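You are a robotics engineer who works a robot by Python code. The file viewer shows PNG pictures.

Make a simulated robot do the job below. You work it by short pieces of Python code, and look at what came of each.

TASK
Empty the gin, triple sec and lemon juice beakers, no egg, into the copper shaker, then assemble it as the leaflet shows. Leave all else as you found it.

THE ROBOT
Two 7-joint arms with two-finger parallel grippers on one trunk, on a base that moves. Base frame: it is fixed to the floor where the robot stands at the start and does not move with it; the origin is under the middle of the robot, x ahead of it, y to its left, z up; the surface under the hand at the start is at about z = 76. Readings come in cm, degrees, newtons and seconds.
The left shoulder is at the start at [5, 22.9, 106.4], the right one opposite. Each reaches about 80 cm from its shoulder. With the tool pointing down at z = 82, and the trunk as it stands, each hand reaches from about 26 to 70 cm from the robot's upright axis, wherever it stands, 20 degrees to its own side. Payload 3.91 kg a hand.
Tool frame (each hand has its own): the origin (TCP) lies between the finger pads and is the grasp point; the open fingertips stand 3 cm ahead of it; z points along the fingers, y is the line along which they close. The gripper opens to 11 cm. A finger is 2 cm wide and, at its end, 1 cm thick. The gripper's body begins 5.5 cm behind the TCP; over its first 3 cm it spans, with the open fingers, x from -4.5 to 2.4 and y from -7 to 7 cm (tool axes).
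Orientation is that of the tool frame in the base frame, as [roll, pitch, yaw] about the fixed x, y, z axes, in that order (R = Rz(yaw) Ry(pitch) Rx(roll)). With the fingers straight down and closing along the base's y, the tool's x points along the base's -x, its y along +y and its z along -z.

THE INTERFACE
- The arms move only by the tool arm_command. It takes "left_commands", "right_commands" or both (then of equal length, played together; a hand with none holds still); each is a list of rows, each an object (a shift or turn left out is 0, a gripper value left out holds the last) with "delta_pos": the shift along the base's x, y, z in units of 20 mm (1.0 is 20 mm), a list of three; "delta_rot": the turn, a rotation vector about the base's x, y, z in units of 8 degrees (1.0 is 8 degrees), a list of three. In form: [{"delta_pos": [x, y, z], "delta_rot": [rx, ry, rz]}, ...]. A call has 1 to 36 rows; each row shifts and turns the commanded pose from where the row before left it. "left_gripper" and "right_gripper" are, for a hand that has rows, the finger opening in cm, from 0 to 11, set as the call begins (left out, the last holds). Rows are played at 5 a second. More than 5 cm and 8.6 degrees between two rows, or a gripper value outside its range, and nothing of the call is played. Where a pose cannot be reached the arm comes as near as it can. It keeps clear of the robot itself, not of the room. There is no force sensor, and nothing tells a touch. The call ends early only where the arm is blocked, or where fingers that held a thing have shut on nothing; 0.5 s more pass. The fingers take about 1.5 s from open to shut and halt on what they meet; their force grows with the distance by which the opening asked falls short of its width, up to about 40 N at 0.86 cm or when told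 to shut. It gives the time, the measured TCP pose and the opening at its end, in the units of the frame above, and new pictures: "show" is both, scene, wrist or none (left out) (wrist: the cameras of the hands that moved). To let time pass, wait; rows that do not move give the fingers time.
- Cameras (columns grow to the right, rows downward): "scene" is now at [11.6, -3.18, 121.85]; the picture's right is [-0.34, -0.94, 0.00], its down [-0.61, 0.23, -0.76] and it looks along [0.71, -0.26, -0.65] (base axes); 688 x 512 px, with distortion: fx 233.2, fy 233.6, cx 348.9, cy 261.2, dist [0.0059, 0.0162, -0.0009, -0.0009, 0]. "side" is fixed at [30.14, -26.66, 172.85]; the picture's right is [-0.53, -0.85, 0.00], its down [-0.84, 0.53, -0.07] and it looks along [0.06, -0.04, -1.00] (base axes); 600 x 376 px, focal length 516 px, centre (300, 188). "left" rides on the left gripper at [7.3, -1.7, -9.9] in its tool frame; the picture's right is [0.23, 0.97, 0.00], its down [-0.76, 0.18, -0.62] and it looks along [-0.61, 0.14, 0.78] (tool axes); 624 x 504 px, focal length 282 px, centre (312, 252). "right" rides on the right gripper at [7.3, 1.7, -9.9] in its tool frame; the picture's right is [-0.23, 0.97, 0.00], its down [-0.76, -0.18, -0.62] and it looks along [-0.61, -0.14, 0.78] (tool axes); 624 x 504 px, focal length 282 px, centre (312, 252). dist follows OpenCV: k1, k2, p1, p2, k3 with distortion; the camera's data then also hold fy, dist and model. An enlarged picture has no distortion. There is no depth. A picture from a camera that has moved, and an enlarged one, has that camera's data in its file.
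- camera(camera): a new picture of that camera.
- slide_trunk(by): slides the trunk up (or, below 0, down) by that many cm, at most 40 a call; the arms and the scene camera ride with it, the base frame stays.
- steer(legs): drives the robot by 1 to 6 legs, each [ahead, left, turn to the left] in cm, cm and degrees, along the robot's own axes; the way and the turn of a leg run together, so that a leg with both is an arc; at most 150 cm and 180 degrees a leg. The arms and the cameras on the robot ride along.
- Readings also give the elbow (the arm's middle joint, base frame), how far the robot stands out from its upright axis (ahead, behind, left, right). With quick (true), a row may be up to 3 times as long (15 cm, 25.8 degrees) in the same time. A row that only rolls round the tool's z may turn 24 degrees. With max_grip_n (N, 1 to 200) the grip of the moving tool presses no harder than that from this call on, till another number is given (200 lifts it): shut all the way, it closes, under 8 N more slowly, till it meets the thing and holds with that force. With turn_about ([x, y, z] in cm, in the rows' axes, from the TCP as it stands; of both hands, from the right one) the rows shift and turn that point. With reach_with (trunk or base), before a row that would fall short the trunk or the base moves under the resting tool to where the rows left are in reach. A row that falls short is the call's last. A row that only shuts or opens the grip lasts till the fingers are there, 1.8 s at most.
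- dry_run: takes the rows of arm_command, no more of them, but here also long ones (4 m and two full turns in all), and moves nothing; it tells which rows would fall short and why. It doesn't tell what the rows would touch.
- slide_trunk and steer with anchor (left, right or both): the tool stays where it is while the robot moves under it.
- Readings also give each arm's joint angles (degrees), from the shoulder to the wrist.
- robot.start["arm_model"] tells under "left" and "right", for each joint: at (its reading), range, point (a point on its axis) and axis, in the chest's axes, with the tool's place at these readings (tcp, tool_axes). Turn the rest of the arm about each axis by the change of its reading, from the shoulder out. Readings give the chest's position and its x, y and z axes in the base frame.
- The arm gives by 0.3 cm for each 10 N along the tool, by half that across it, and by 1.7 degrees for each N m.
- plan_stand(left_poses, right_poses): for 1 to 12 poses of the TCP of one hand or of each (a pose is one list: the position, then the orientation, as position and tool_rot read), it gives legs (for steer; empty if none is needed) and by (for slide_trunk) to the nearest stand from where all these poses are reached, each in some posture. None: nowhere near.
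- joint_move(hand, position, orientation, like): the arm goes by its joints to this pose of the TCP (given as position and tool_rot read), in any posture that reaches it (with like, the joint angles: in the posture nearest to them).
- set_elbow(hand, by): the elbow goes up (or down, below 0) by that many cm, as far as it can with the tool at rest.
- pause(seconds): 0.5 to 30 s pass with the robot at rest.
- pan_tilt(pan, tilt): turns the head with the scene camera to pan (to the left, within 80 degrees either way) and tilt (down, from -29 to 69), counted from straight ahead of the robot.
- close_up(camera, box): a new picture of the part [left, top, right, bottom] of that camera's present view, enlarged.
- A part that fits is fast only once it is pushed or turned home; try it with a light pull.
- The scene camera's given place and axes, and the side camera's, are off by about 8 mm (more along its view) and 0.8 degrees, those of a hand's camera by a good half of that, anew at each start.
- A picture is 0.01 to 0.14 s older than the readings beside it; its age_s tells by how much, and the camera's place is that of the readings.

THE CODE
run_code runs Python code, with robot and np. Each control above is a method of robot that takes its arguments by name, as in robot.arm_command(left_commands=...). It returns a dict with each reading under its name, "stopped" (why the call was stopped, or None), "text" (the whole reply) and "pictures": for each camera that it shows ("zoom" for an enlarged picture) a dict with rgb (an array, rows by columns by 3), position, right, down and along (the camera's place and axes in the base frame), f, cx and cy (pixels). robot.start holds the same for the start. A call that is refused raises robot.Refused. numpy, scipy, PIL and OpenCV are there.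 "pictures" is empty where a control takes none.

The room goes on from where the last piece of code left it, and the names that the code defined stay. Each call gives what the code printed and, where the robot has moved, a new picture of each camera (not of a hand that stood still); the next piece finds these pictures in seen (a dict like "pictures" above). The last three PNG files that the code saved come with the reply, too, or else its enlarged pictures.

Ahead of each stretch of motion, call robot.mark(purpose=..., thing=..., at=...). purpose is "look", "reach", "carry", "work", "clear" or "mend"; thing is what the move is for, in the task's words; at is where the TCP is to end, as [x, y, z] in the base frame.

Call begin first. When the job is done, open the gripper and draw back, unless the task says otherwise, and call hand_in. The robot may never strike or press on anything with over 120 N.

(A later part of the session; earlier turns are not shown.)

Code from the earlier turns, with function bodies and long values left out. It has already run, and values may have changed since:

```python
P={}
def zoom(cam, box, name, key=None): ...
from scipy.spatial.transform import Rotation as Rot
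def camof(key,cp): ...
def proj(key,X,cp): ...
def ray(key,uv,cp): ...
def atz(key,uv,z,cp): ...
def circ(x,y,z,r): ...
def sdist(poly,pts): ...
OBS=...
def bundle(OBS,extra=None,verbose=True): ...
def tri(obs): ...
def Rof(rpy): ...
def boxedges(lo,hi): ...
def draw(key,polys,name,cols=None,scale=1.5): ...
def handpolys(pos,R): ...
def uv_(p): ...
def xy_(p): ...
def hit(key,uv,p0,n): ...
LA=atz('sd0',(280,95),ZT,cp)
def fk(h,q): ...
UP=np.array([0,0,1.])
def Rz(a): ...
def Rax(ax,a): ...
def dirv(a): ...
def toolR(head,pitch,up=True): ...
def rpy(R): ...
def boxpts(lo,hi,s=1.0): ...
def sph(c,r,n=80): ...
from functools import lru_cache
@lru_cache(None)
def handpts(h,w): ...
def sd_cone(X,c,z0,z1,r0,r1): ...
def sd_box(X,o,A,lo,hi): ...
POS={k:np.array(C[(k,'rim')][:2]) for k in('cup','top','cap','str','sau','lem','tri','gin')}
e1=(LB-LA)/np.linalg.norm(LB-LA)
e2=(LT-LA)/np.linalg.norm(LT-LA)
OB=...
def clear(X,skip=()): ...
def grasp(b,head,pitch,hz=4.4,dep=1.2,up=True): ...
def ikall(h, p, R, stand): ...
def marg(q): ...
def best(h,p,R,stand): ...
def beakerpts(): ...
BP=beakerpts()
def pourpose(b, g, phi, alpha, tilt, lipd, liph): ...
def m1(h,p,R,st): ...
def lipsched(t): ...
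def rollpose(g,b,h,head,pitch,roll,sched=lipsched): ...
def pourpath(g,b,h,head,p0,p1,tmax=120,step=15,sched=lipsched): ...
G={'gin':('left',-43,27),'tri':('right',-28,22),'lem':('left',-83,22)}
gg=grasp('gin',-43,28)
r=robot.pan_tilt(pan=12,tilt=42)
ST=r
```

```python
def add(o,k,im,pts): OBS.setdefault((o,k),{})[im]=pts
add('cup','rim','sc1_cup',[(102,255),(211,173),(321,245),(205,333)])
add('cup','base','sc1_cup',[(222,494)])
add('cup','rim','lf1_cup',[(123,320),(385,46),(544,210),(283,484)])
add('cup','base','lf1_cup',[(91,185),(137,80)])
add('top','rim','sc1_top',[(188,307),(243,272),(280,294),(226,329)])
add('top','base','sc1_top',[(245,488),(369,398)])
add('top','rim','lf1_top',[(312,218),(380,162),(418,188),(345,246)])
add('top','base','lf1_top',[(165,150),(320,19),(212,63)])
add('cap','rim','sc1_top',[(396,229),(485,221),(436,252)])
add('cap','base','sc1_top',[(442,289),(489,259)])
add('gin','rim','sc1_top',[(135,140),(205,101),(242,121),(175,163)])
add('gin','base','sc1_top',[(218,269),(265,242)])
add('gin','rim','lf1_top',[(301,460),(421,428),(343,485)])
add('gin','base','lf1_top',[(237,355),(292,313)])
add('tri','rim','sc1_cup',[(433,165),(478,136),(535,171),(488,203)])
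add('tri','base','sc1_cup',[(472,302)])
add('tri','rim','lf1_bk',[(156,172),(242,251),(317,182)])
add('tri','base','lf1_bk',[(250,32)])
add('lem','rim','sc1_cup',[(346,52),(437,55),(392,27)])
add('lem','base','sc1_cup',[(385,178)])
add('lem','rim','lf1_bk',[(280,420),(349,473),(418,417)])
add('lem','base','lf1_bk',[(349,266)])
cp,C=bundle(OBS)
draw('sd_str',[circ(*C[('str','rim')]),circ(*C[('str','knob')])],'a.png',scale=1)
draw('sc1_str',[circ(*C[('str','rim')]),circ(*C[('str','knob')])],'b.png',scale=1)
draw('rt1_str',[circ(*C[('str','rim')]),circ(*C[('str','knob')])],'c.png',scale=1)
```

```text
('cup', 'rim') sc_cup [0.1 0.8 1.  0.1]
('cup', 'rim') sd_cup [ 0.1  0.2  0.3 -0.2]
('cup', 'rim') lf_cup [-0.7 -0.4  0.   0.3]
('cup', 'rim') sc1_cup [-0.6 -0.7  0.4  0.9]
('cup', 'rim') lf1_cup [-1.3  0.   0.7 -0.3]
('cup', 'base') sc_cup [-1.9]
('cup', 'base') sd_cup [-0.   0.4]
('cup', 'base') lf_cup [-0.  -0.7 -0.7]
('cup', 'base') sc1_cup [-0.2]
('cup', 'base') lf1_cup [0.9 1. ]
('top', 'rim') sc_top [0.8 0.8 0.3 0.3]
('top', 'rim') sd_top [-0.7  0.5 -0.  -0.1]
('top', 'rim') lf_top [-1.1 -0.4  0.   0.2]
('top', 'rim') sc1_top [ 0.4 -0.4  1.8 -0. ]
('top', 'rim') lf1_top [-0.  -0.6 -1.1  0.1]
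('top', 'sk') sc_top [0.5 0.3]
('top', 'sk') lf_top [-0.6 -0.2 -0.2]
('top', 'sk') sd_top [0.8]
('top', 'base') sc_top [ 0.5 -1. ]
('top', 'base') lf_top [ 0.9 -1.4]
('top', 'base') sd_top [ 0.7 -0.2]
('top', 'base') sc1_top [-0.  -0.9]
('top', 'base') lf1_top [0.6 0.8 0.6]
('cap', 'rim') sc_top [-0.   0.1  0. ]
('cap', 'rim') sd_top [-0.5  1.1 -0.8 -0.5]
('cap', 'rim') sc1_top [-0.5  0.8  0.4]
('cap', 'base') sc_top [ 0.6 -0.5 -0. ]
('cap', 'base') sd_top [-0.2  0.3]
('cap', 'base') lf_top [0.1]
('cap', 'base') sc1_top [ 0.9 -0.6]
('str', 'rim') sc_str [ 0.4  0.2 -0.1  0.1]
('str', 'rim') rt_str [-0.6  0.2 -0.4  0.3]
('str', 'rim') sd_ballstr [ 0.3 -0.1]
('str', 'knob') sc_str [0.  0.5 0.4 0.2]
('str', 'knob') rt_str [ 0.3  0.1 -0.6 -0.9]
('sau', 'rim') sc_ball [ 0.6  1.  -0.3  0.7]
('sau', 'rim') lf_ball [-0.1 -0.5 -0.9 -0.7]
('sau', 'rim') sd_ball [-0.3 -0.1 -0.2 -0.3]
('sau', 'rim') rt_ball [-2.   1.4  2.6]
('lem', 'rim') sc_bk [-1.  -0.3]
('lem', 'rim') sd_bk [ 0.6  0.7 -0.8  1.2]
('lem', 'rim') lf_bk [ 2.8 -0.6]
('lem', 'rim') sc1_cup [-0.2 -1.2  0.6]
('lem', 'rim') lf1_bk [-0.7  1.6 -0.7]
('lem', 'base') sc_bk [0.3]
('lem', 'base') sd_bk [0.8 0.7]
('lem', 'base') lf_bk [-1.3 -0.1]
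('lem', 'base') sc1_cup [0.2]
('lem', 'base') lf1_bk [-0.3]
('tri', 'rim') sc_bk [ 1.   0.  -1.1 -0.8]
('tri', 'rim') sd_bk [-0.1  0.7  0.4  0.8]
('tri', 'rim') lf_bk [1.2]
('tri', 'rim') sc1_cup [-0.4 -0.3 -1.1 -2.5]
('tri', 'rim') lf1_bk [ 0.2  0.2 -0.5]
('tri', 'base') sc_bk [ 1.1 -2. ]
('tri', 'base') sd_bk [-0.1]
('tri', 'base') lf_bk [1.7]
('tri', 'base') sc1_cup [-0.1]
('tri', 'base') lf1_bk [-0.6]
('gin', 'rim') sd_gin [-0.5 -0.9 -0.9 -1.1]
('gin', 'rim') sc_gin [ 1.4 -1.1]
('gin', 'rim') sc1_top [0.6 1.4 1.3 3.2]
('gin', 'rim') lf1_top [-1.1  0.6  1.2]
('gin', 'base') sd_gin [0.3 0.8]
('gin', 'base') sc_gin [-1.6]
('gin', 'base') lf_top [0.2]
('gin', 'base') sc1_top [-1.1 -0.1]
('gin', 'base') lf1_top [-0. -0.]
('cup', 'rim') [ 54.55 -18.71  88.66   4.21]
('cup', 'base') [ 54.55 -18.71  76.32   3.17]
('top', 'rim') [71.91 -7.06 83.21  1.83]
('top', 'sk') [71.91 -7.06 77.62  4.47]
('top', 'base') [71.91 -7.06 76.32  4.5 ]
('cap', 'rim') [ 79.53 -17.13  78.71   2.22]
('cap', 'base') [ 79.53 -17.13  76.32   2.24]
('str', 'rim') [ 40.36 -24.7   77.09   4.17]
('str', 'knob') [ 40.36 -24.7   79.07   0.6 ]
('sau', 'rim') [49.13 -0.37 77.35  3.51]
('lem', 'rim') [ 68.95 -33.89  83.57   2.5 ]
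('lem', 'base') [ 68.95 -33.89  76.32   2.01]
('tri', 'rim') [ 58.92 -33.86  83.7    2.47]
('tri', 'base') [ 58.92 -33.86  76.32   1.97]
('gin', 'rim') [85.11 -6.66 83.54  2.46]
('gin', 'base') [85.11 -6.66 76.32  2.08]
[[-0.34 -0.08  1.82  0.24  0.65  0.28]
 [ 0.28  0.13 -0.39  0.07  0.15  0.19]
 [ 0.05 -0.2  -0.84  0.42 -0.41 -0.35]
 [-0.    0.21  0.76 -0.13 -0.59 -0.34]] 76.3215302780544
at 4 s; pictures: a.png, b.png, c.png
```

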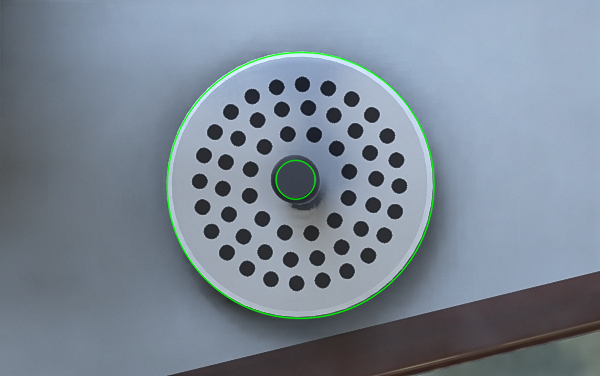

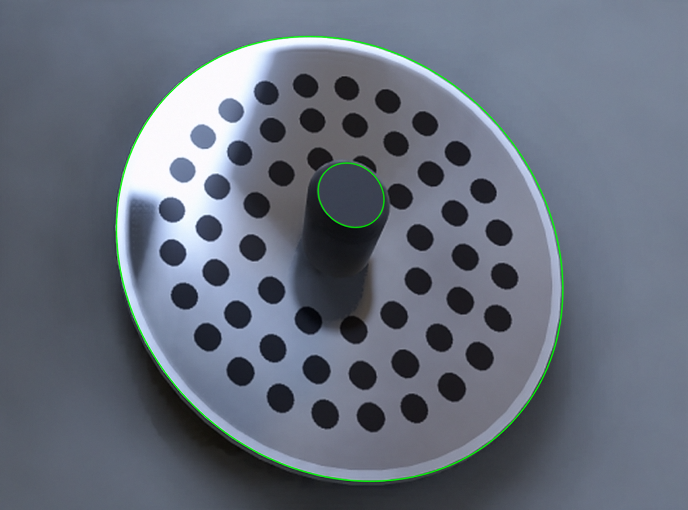

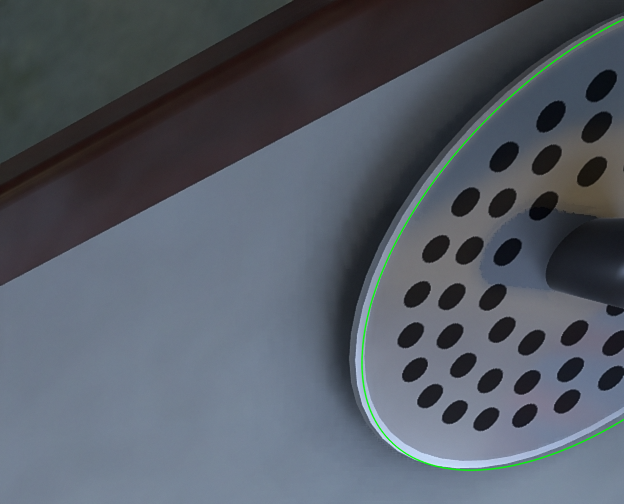

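```python
ZT=76.3;RIMZ=88.66
for k in('cup','top','cap','str','sau','lem','tri','gin'): POS[k]=np.array(C[(k,'rim')][:2])
print('left leaflet corner',uv_(atz('lf1_top',(517,283),ZT,cp)))
from scipy.spatial.transform import Slerp
from scipy.interpolate import PchipInterpolator
def cur(h): return np.array(ST[h+'_position']),Rof(ST[h+'_tool_rot'])
def resample(dense,vp=3.0,vr=7.5,n=None,ease=True):
    Pn=np.array([d[0] for d in dense]);Rr=Rot.from_matrix([d[1] for d in dense])
    ds=np.maximum(np.linalg.norm(np.diff(Pn,axis=0),axis=1)/vp,np.degrees((Rr[1:]*Rr[:-1].inv()).magnitude())/vr)+1e-9
    s=np.r_[0,np.cumsum(ds)]
    if n is None: n=int(np.ceil(s[-1]+(1.8 if ease else 0)))
    w=np.ones(n)
    if ease and n>=4: w[[0,-1]]=.35;w[[1,-2]]=.75
    t=np.clip(np.cumsum(w)/w.sum()*s[-1],0,s[-1]);Rs=Slerp(s,Rr)(t).as_matrix()
    return [(np.array([np.interp(x,s,Pn[:,i]) for i in range(3)]),R) for x,R in zip(t,Rs)]
def rows(start,poses):
    o=[];p,R=start
    for q in poses:
        o.append({'delta_pos':((q[0]-p)/2).tolist(),'delta_rot':(np.degrees(Rot.from_matrix(q[1]@R.T).as_rotvec())/8).tolist()});p,R=q[0],q[1]
    return o
def spline(ts,pts,Rf,n=80):
    f=PchipInterpolator(ts,np.array(pts,float));return [(f(t),Rf(t)) for t in np.linspace(ts[0],ts[-1],n)]
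def sl(ts,Rs): s=Slerp(ts,Rot.from_matrix(Rs));return lambda t:s(t).as_matrix()
def check(h,poses,w,skip=(),held=None):
    o=[]
    for p,R in poses:
        X=handpts(h,w) if held is None else np.vstack([handpts(h,w),held])
        o.append(clear(p+X@R.T,skip))
    print(len(poses),'rows; clearance',' '.join('%.1f%s'%(d,k[:3]) for d,k in o))
def dry(h,poses,start=None):
    k=int(np.ceil(len(poses)/35));ps=poses[k-1::k]
    if ps[-1] is not poses[-1]: ps=ps+[poses[-1]]
    r=robot.dry_run(**{h+'_commands':rows(cur(h),ps)});print('dry',len(ps),r['text'])
def show(r):
    print('stopped',r['stopped'],'t',r['time_s'],'chest',r['chest position'])
    for h in('left','right'):print(h,r[h+'_position'],r[h+'_tool_rot'],r[h+'_grip_width'],r[h+'_joint angles'],r[h+'_elbow'])
def play(h,poses,grip=None,start=None,**kw):
    global ST
    rw=rows(start or cur(h),poses)
    for i in range(0,len(rw),36):
        a={h+'_commands':rw[i:i+36],**kw}
        if grip is not None and i==0:a[h+'_gripper']=grip
        ST=robot.arm_command(**a)
        if ST['stopped']: print(ST['text']);raise RuntimeError('stopped')
    p,R=cur(h);e=p-poses[-1][0];er=np.degrees(Rot.from_matrix(R@poses[-1][1].T).as_rotvec())
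    print(h,'t',ST['time_s'],'at',p,'err',e.round(2),er.round(1),'grip',ST[h+'_grip_width'],'q',ST[h+'_joint angles'],'elbow',ST[h+'_elbow'],'cz',ST['chest position'][2])
    if 'short' in ST['text']: print(ST['text'])
    if np.linalg.norm(e)>1.6 or np.linalg.norm(er)>6: raise RuntimeError('off')
def mark(pu,th,p): robot.mark(purpose=pu,thing=th,at=[round(float(x),1) for x in p])
G['gin']=('left',-43,28)
gg=grasp('gin',-43,28,hz=4.2)
p0,R0=cur('left');pre=gg[0]-7*gg[1][:,2]+UP*.5
dense=spline([0,.55,.85,1],[p0,[68,-7,97],pre-4*gg[1][:,2]+UP*2,pre],lambda t:toolR(-43,np.interp(t,[0,.1,.95],[90,88,28]))@Rz(np.interp(t,[0,.92],[170.6,0])))
app=resample(dense,3.2,8)
check('left',app,7.5);check('left',resample([app[-1],gg],1.5),7.5)
pp=pourpath(gg,'gin','left',-90,28,20)
dry('left',app[1::2]+[gg,(gg[0]+UP*10,gg[1])]+[x[:2] for x in pp])
```

```text
left leaflet corner [78.96712706 31.31466562 76.3       ]
26 rows; clearance 13.2cup 12.9cup 12.5cup 12.0cup 11.3cup 10.6cup 10.0cup 9.5cup 9.2cup 9.1cup 9.2cup 9.5cup 10.0cup 10.6top 9.4top 8.2top 7.1top 6.0top 5.0top 4.3top 3.9top 3.7top 3.7top 3.8top 2.9top 2.5top
7 rows; clearance 2.5top 2.2gin 1.6gin 1.4gin 1.4gin 1.4gin 1.4gin
dry 26 every row is in reach
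at 4 s; pictures: scene, side
```

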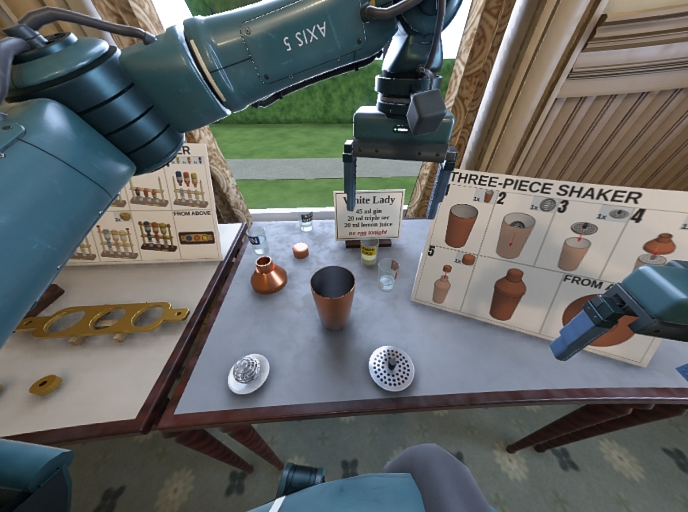

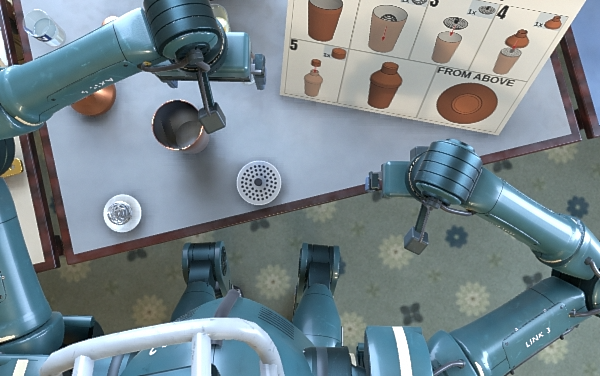

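```python
mark('reach','gin beaker',gg[0])
play('left',app[:18],grip=7.5)
if ST['left_elbow'][2]>97:
    play('left',app[18:],start=app[17])
def last(cam,key): P[key]=robot.camera(camera=cam)['pictures'][cam]
def model(names):
    return [circ(*C[k]) for k in C if k[0] in names]
last('left','lfn');draw('lfn',model(['gin','cap','top']),'a.png')
```

```text
left t 7.8 at [72.18 -2.68 93.82] err [0.02 0.06 0.04] [-0.  -0.1  0.1] grip 7.49 q [91.2, 83.4, -88.5, 121.7, -111.9, 55.6, -8.9] elbow [51.35, 34.15, 106.53] cz 106.45
left t 9.8 at [79.72 -1.73 84.98] err [-0.1  -0.01  0.13] [ 0.  -0.1 -0. ] grip 7.49 q [70.3, 81.3, -91.9, 107.1, -158.9, 18.6, 66.6] elbow [52.03, 33.64, 104.13] cz 106.45
at 10 s; pictures: scene, left, side, a.png
```

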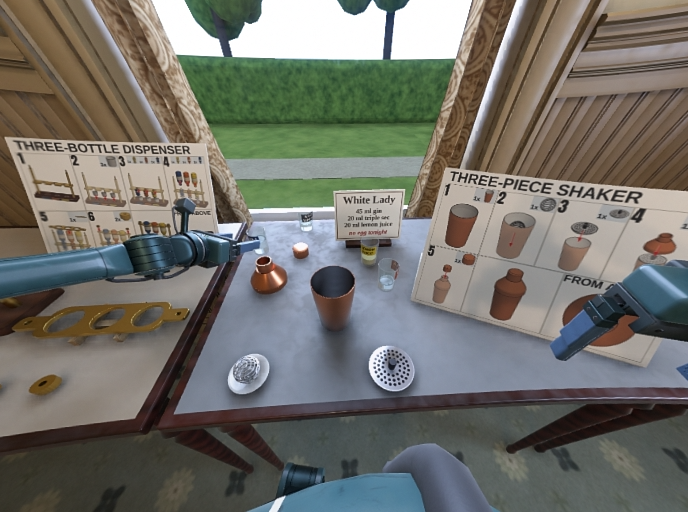

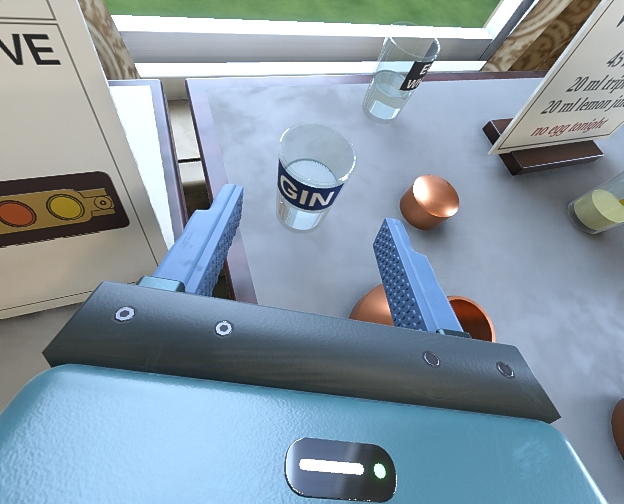

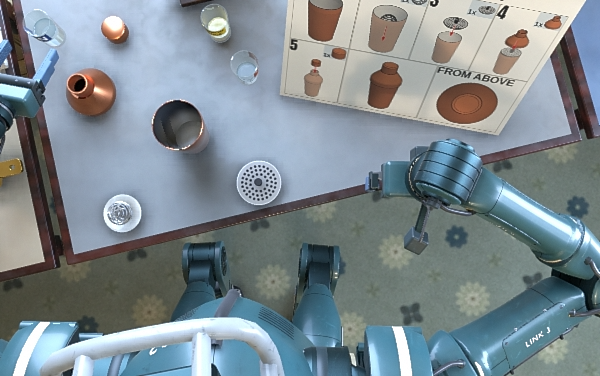

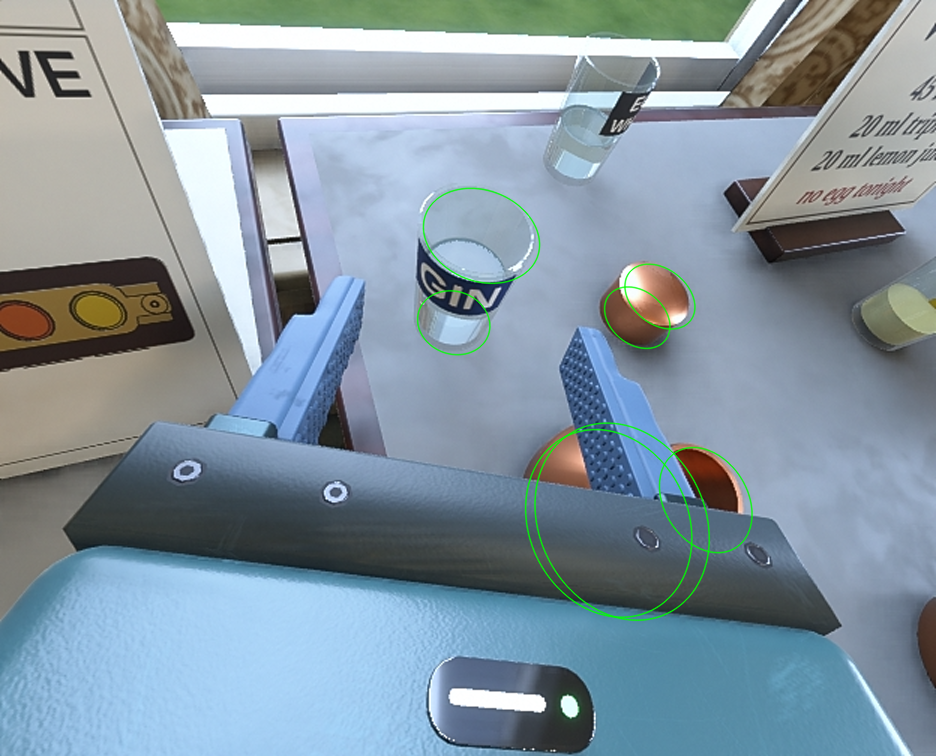

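```python
zoom('left',[240,115,390,240],'a.png','lf2_gin')
zoom('left',[375,160,485,245],'b.png','lf2_cap')
zoom('side',[0,30,120,130],'c.png','sd2_f')
S2=ST
```

```text
at 10 s; pictures: a.png, b.png, c.png
```

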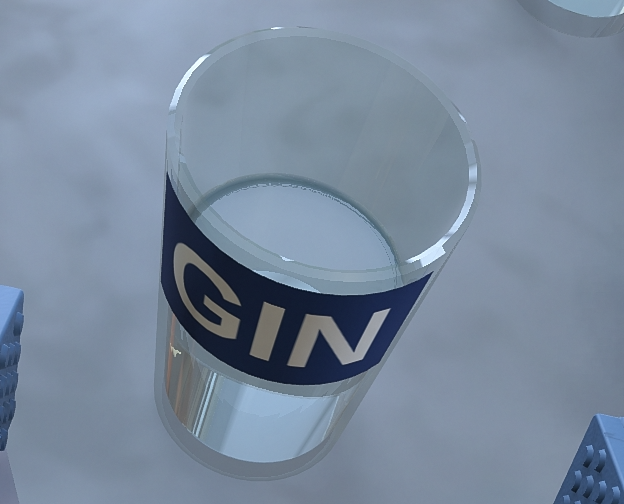

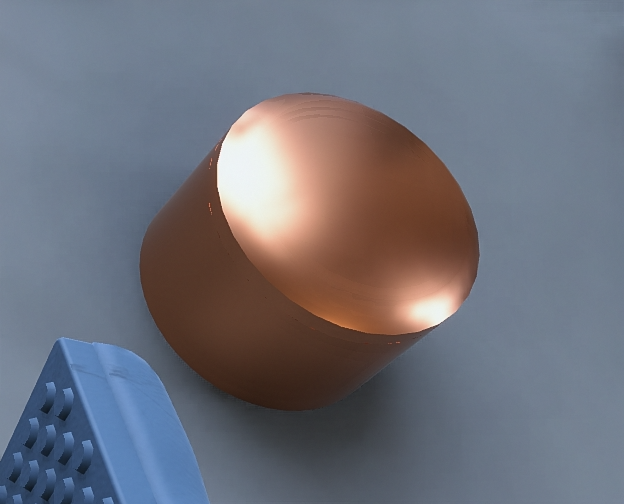

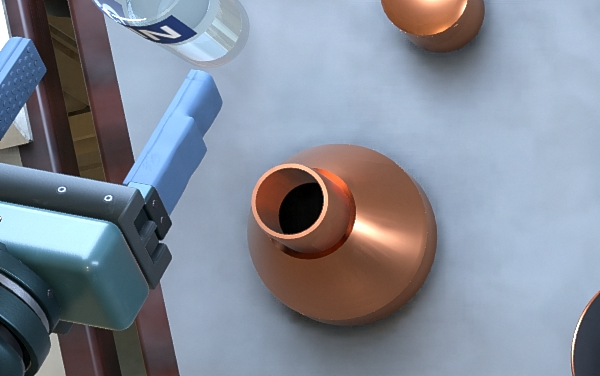

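```python
add('gin','rim','lf2_gin',[(167,125),(295,25),(481,178),(360,283),(205,55),(440,258)])
add('gin','base','lf2_gin',[(257,481),(154,395),(185,452)])
add('cap','base','lf2_cap',[(140,262),(295,410),(190,365)])
add('cap','lid','lf2_cap',[(217,178),(310,93),(479,250),(395,335),(275,288),(420,139)])
cp,C=bundle(OBS,verbose=False)
def upd():
    global ZT,RIMZ
    ZT=C[('cup','base')][2];RIMZ=C[('cup','rim')][2]
    for k in('cup','top','cap','str','sau','lem','tri','gin'): POS[k]=np.array(C[(k,'rim')][:2])
upd()
gg=grasp('gin',-43,28,hz=4.2)
ps=resample([cur('left'),gg],1.6)
check('left',ps,7.5)
play('left',ps)
play('left',[gg],grip=0,start=gg,max_grip_n=20)
last('left','lfn');draw('lfn',model(['gin']),'a.png')
```

```text
('cup', 'rim') [ 54.62 -18.61  88.77   4.21]
('cup', 'base') [ 54.62 -18.61  76.41   3.18]
('top', 'rim') [71.99 -6.91 83.31  1.83]
('top', 'sk') [71.99 -6.91 77.72  4.48]
('top', 'base') [71.99 -6.91 76.41  4.5 ]
('cap', 'rim') [ 79.63 -16.98  78.8    2.22]
('cap', 'base') [ 79.63 -16.98  76.41   2.26]
('str', 'rim') [ 40.43 -24.62  77.18   4.17]
('str', 'knob') [ 40.43 -24.62  79.16   0.6 ]
('sau', 'rim') [49.16 -0.24 77.47  3.52]
('lem', 'rim') [ 69.08 -33.79  83.65   2.5 ]
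('lem', 'base') [ 69.08 -33.79  76.41   2.03]
('tri', 'rim') [ 59.02 -33.78  83.78   2.47]
('tri', 'base') [ 59.02 -33.78  76.41   1.98]
('gin', 'rim') [85.14 -6.53 83.74  2.46]
('gin', 'base') [85.14 -6.53 76.41  2.04]
('cap', 'lid') [ 79.63 -16.98  78.76   2.2 ]
[[-0.39 -0.18  1.7   0.24  0.58  0.26]
 [ 0.19  0.06 -0.64  0.05  0.16  0.11]
 [ 0.13 -0.07 -0.93  0.43 -0.32 -0.42]
 [ 0.05  0.29  0.69 -0.16 -0.5  -0.37]] 76.41005094157765
7 rows; clearance 2.3top 2.1gin 1.5gin 1.3gin 1.3gin 1.3gin 1.4gin
left t 11.8 at [84.55 -5.89 81.1 ] err [ 0.18 -0.08 -0.07] [ 0.1 -0.2  0.2] grip 7.49 q [59.9, 68.0, -81.0, 90.9, -154.3, 16.2, 58.2] elbow [55.31, 28.4, 99.81] cz 106.51
left t 13.6 at [84.54 -5.88 81.1 ] err [ 0.17 -0.07 -0.07] [-0.   0.3 -0.1] grip 4.54 q [60.8, 68.1, -81.9, 90.8, -152.8, 16.0, 57.3] elbow [55.28, 28.56, 100.0] cz 106.51
at 14 s; pictures: scene, left, side, a.png
```

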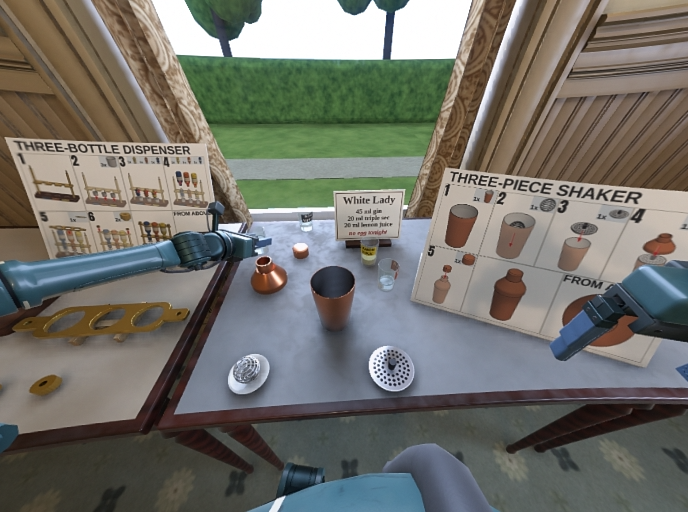

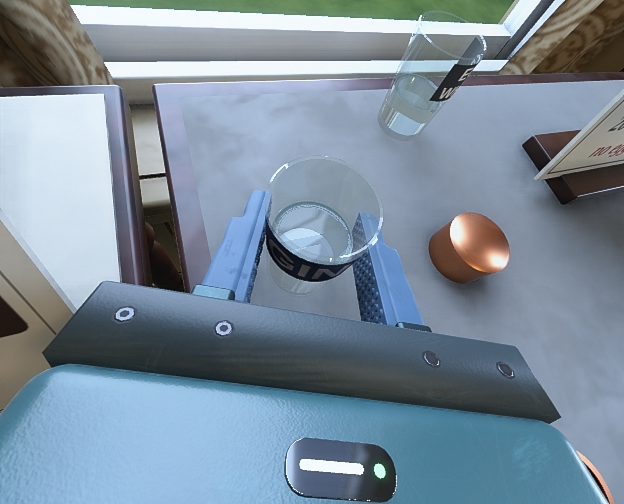

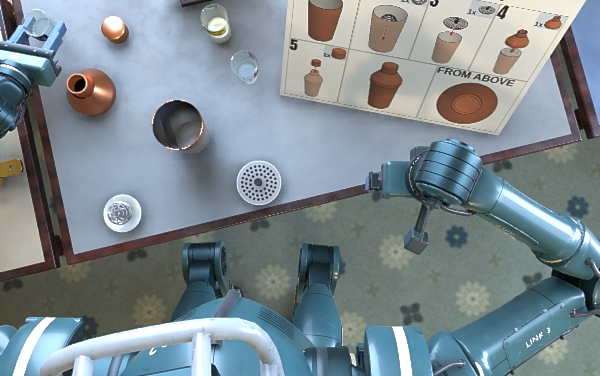

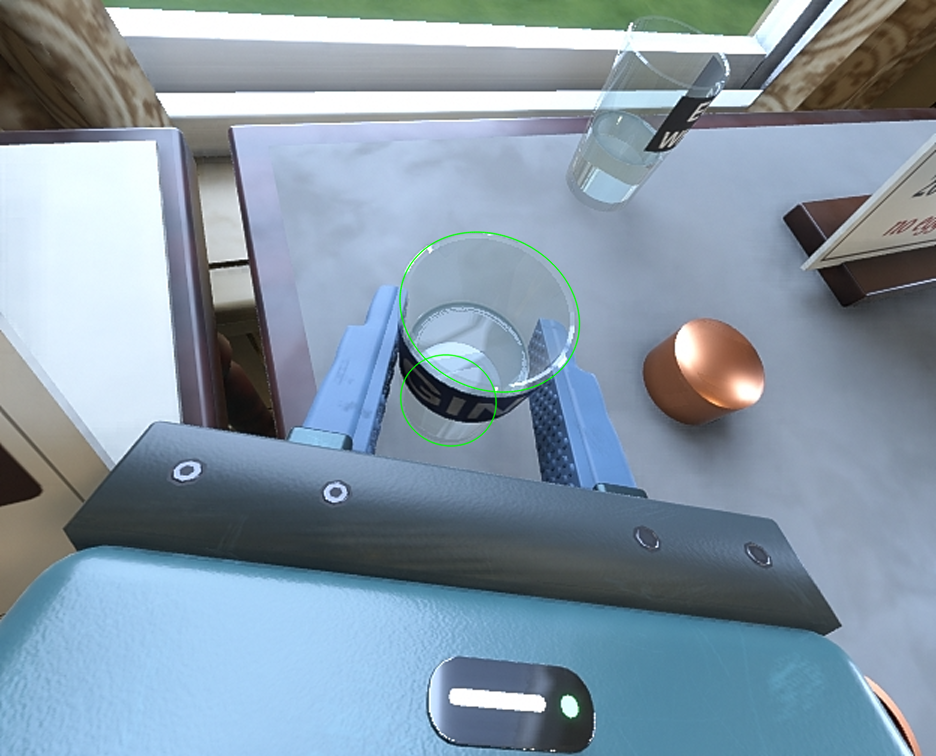

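```python
OB['cup']=lambda X:sd_cone(X,POS['cup'],ZT,RIMZ,3.2,4.3)
OB['top']=lambda X:np.minimum(sd_cone(X,POS['top'],ZT+1.3,ZT+4.7,4.5,2.2),sd_cone(X,POS['top'],ZT,ZT+6.95,1.85,1.85))
for k in('lem','tri','gin','egg'): OB[k]=(lambda X,k=k:sd_cone(X,POS[k],ZT,ZT+7.3,2.05,2.5))
BH=7.3
def heldpts(b,g): return (BP+np.r_[POS[b],ZT]-g[0])@g[1]
def heldcircs(b,g,h):
    p,R=cur(h);return [p+((circ(*C[(b,k)])-g[0])@g[1])@R.T for k in('rim','base')]
gG=cur('left')
def lipsched(t): return np.interp(t,[0,25,50,90,120],[5,3.2,1.7,1.4,0.8]),np.interp(t,[0,25,50,70,90,120],[9,7.4,4.7,3.6,2.8,2.5])
pp=pourpath(gG,'gin','left',-90,28,18,tmax=122,step=3,sched=lipsched)
i0=next(i for i,x in enumerate(pp) if x[4]>22)
s0=pp[i0]
carry=spline([0,.25,.62,1],[gG[0],gG[0]+[-.8,0.3,9],[72,-10.5,95],s0[0]],sl([0,.15,.72,1],[gG[1],gG[1],toolR(-80,28),s0[1]]))
ps=resample(carry,2.4,6)
check('left',ps,4.6,('gin',),heldpts('gin',gG))
check('left',[x[:2] for x in pp[i0::3]],4.6,('gin',),heldpts('gin',gG))
r=robot.dry_run(left_commands=rows(cur('left'),ps[::2]+[x[:2] for x in pp[i0::3]]+[pp[-1][:2]]));print(r['text'])
if 'every row is in reach' in r['text']:
    mark('carry','gin beaker',s0[0])
    play('left',ps)
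    last('left','lfn');draw('lfn',model(['cup'])+heldcircs('gin',gG,'left'),'a.png')
    zoom('scene',[260,180,420,340],None,'scn');draw('scn',model(['cup'])+heldcircs('gin',gG,'left'),'b.png')
```

```text
19 rows; clearance 0.8tab 2.5top 3.9top 5.6lle 6.2lle 7.6lle 6.8top 6.4top 6.4top 6.8top 7.0top 7.3top 7.8cup 6.4cup 5.1cup 3.9cup 3.1cup 2.7cup 2.6cup
14 rows; clearance 2.6cup 2.0cup 1.5cup 1.1cup 1.2cup 1.3cup 1.3cup 1.3cup 1.4cup 1.6cup 1.9cup 2.3cup 2.6cup 2.5cup
every row is in reach
left t 18.0 at [ 61.47 -18.64  95.  ] err [ 0.03 -0.08  0.07] [-0.1 -0.1  0. ] grip 4.54 q [85.8, 68.9, -90.0, 119.7, -82.1, 25.8, -39.7] elbow [56.5, 27.8, 105.23] cz 106.49
at 18 s; pictures: scene, left, side, a.png, b.png
```

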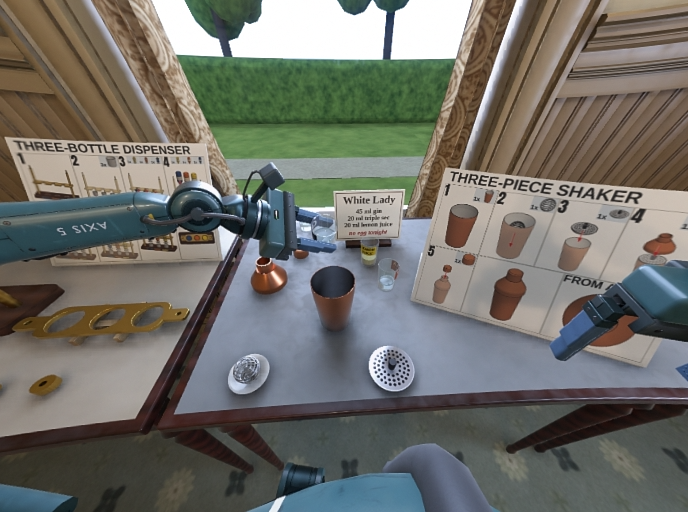

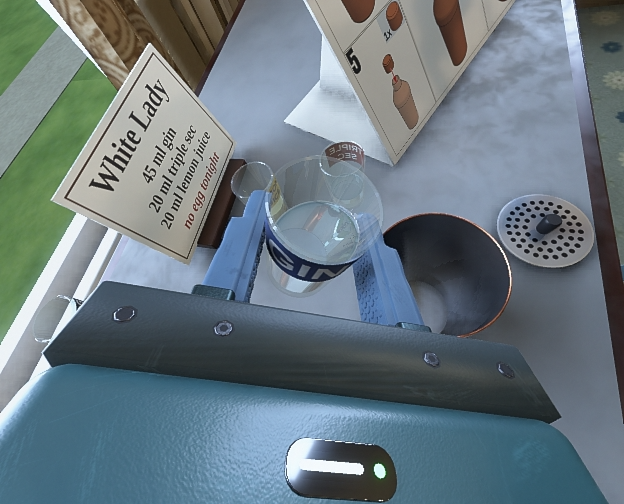

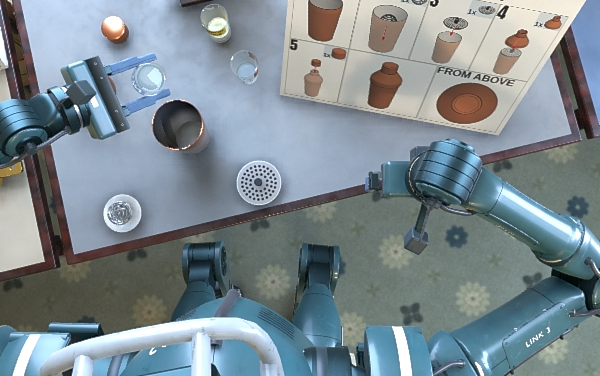

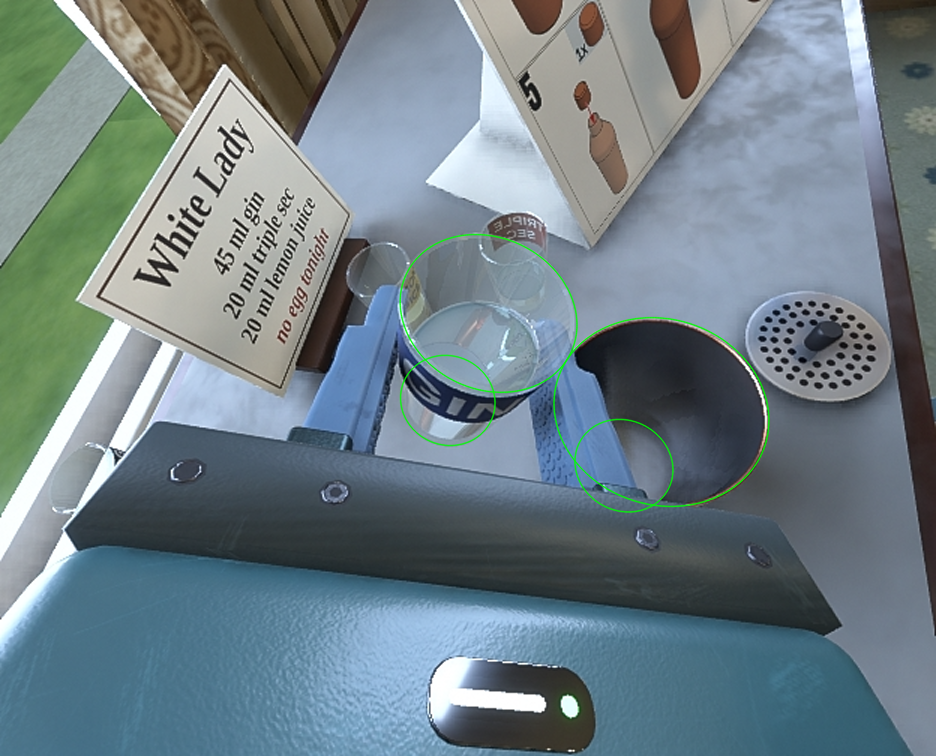

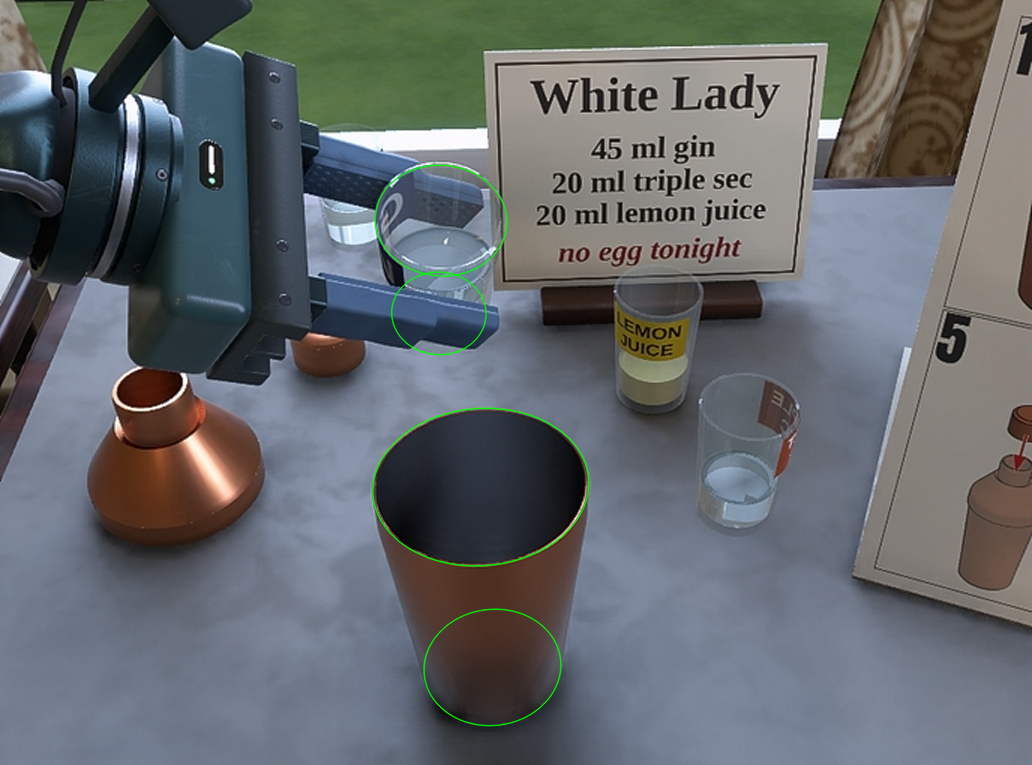

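```python
_hp=handpts
@lru_cache(None)
def handpts(h,w): return np.vstack([_hp(h,w),boxpts([-4.5,-5.7,-8.5],[-2.4,5.7,-5.5],1.2)])
eb=np.r_[e2[:2],0];eb/=np.linalg.norm(eb)
OB['strut']=lambda X:np.maximum(sd_box(X,LA,np.array([e1,eb,UP]).T,[0,0,0],[42,15,20]),(X-LA)@(np.cross(e1,e2)*np.sign(np.cross(e1,e2)[2])))
ia=next(i for i,x in enumerate(pp) if x[4]>48)
pour=[x[:2] for x in pp[i0+1:ia:2]]+resample([x[:2] for x in pp[ia-1:]],1.5,4.2,ease=False)
check('left',pour,4.6,('gin',),heldpts('gin',gG))
if min(clear(p+handpts('left',4.6)@R.T,('gin',))[0] for p,R in pour)>=0.9:
    mark('work','gin beaker',pour[-1][0])
    play('left',pour+[pour[-1]]*5)
    zoom('scene',[260,180,420,340],'a.png','scn')
    zoom('left',[200,100,480,330],'b.png','lfn')
    zoom('side',[110,70,250,170],'c.png','sdn')
```

```text
27 rows; clearance 2.4cup 2.0cup 1.6cup 1.3cup 1.0cup 1.1cup 1.2cup 1.2cup 1.3cup 1.3cup 1.3cup 1.3cup 1.3cup 1.3cup 1.4cup 1.4cup 1.5cup 1.6cup 1.7cup 1.9cup 2.0cup 2.2cup 2.3cup 2.5cup 2.6cup 2.5cup 2.5cup
left t 24.4 at [ 55.59 -19.05  95.36] err [-0.25  0.26 -0.01] [-0.1  0.   0. ] grip 4.54 q [83.8, 70.7, -94.7, 130.8, -118.5, 12.1, -123.0] elbow [55.97, 28.79, 104.9] cz 106.5
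at 24 s; pictures: scene, left, side, a.png, b.png, c.png
```

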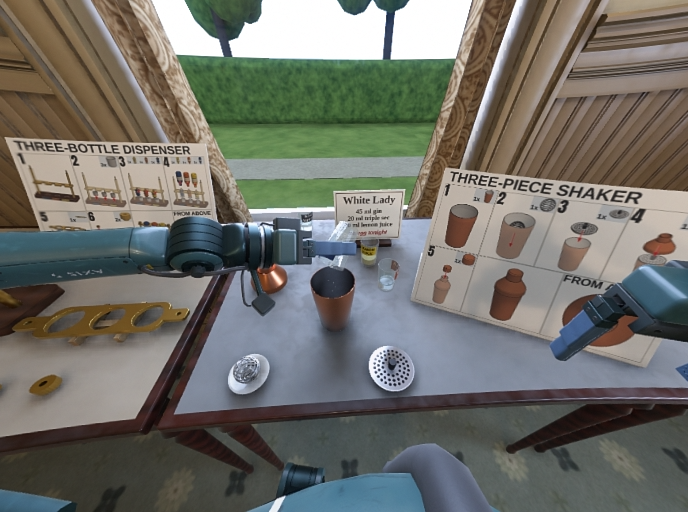

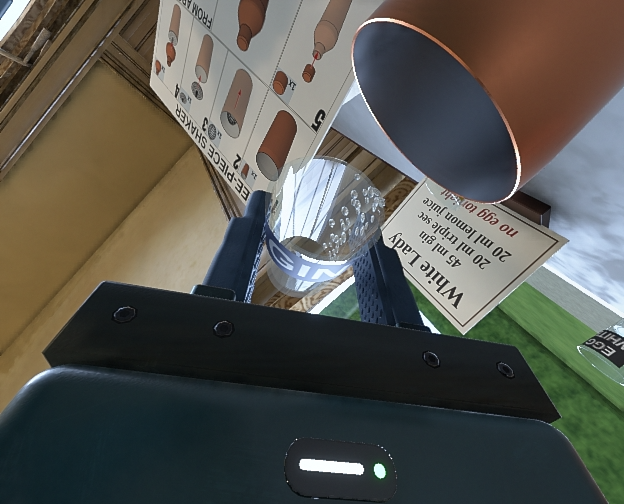

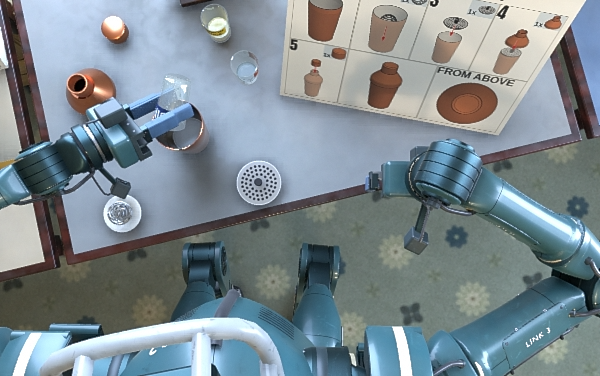

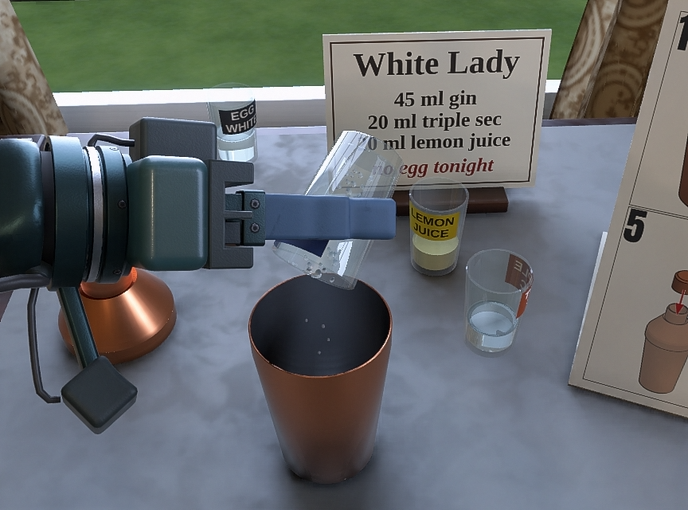

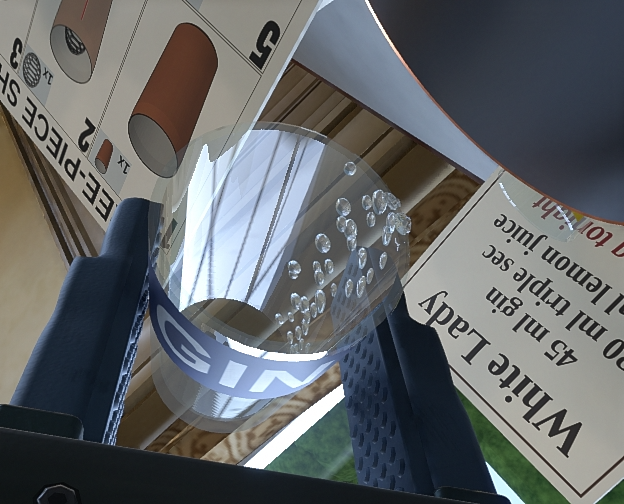

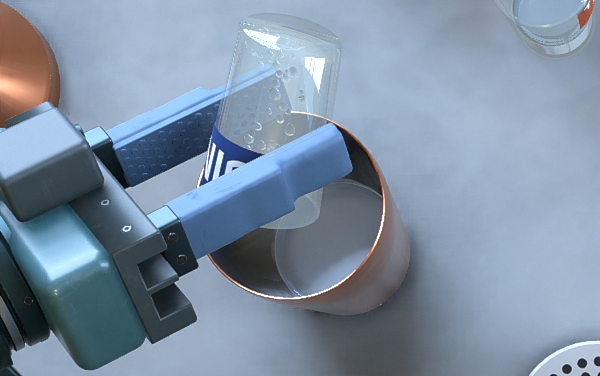

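```python
back=[x[:2] for x in pp[:i0:-1]]+spline([0,.38,.75,1],[s0[0],[72,-10.5,95],gG[0]+[-.8,0.3,9],gG[0]+UP*.8],sl([0,.28,.85,1],[s0[1],toolR(-80,28),gG[1],gG[1]]))
ps=resample(back,3.0,8.2)+[(gG[0]+UP*.3,gG[1]),(gG[0]-UP*.03,gG[1])]
check('left',ps,4.6,('gin',),heldpts('gin',gG))
mark('carry','gin beaker',gG[0])
play('left',ps)
last('left','lfn');draw('lfn',model(['gin','cap']),'a.png')
```

```text
31 rows; clearance 2.5cup 2.6cup 2.3cup 2.0cup 1.7cup 1.4cup 1.4cup 1.3cup 1.3cup 1.3cup 1.2cup 1.1cup 1.4cup 1.9cup 2.4cup 3.0cup 4.2cup 5.9cup 7.8cup 7.1top 6.9top 6.5top 6.4top 7.2top 6.2lle 3.9top 2.1top 1.5top 0.8tab 0.3tab -0.0tab
left t 31.0 at [84.47 -5.94 81.1 ] err [-0.07 -0.06  0.03] [ 0.  -0.  -0.1] grip 4.54 q [59.0, 67.8, -79.5, 90.6, -151.0, 16.3, 54.7] elbow [55.11, 28.54, 99.64] cz 106.46
at 31 s; pictures: scene, left, side, a.png
```

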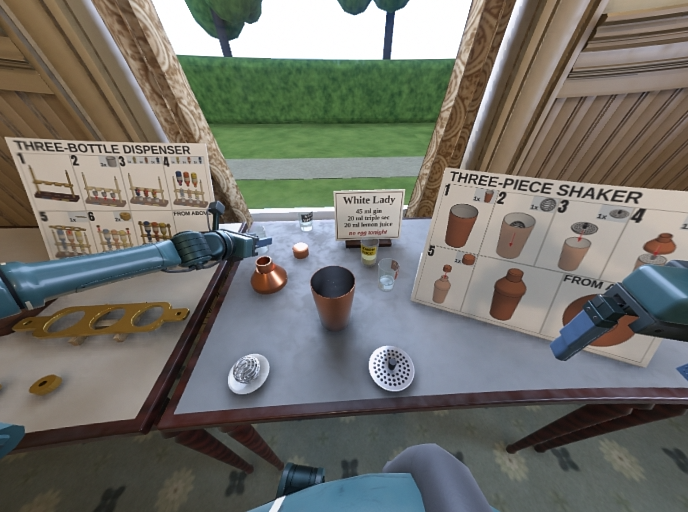

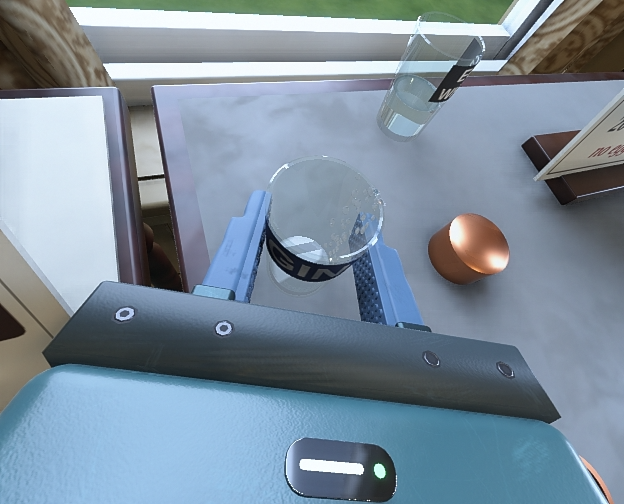

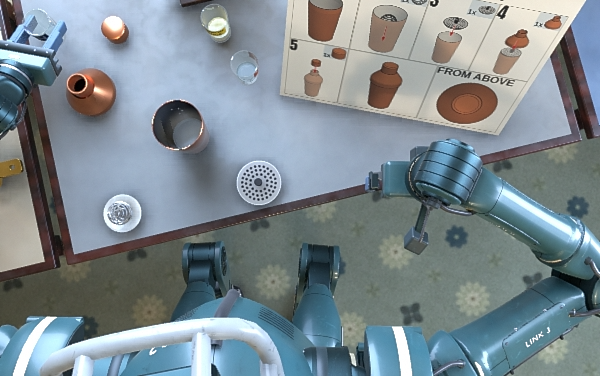

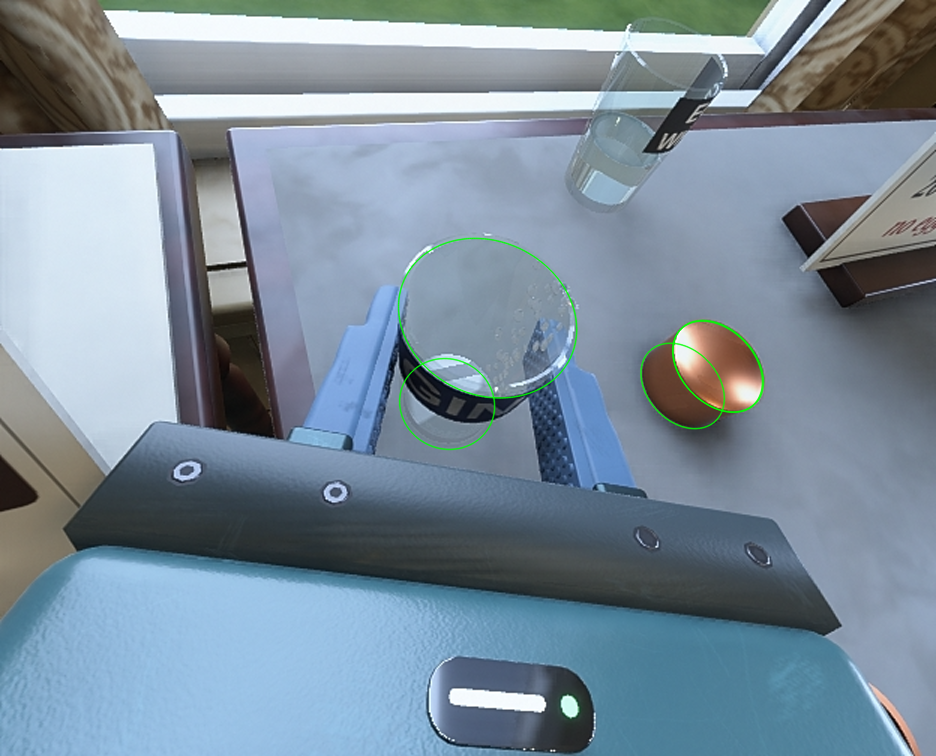

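```python
c0=cur('left')
wait=(np.array([75,-4,90.]),toolR(-55,26))
ret=resample(spline([0,.5,1],[c0[0],c0[0]-5.5*c0[1][:,2]+UP*1.5,wait[0]],sl([0,.5,1],[c0[1],c0[1],wait[1]])),2.2,6)
check('left',ret,7.0)
mark('clear','gin beaker',wait[0])
play('left',[c0],grip=7.0)
play('left',ret)
@lru_cache(None)
def handpts(h,w): return _hp(h,w)
stn=[*ST['chest position'][:2],-33.6,ST['chest position'][2]]
for hd in(-24,-28,-32,-36):
    o=[]
    for pit in(30,36,42,48):
        p,R=grasp('tri',hd,pit,hz=4.2,dep=1.4)
        o.append(min(clear(p-d*R[:,2]+d*.3*UP+handpts('right',6.8)@R.T,('tri',)) for d in range(0,12))+(m1('right',p,R,stn),m1('right',p-6*R[:,2]+2*UP,R,stn),m1('right',p+12*UP,R,stn)))
    print(hd,' | '.join('%5.1f %-6s m %d %d %d'%x for x in o))
```

```text
9 rows; clearance 0.8top 0.5gin 0.6gin 1.8gin 2.3gin 3.0top 3.2top 4.0top 4.4top
left t 31.8 at [84.57 -5.83 81.  ] err [ 0.1   0.11 -0.1 ] [0. 0. 0.] grip 7.06 q [58.8, 67.7, -79.4, 90.5, -151.2, 16.3, 54.8] elbow [55.11, 28.54, 99.64] cz 106.46
left t 34.1 at [75.11 -4.1  90.19] err [ 0.11 -0.1   0.19] [0.1 0.1 0.2] grip 7.06 q [67.1, 86.2, -81.1, 115.1, -125.0, 16.1, 30.4] elbow [50.27, 34.95, 104.85] cz 106.46
-24   1.2 strut  m 8 12 20 |   1.2 strut  m 14 19 28 |   1.2 strut  m 21 26 36 |   1.3 strut  m 28 34 40
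-28   1.3 cup    m 10 15 22 |   1.3 cup    m 16 22 29 |   1.3 strut  m 23 28 36 |   1.3 strut  m 29 35 38
-32   0.6 cup    m 13 18 26 |   0.6 cup    m 18 24 30 |   0.5 cup    m 24 29 35 |   0.8 cup    m 30 35 36
-36  -0.3 cup    m 15 21 27 |  -0.2 cup    m 20 25 32 |  -0.2 cup    m 26 31 34 |   0.3 cup    m 30 33 34
at 34 s; pictures: scene, left, side
```

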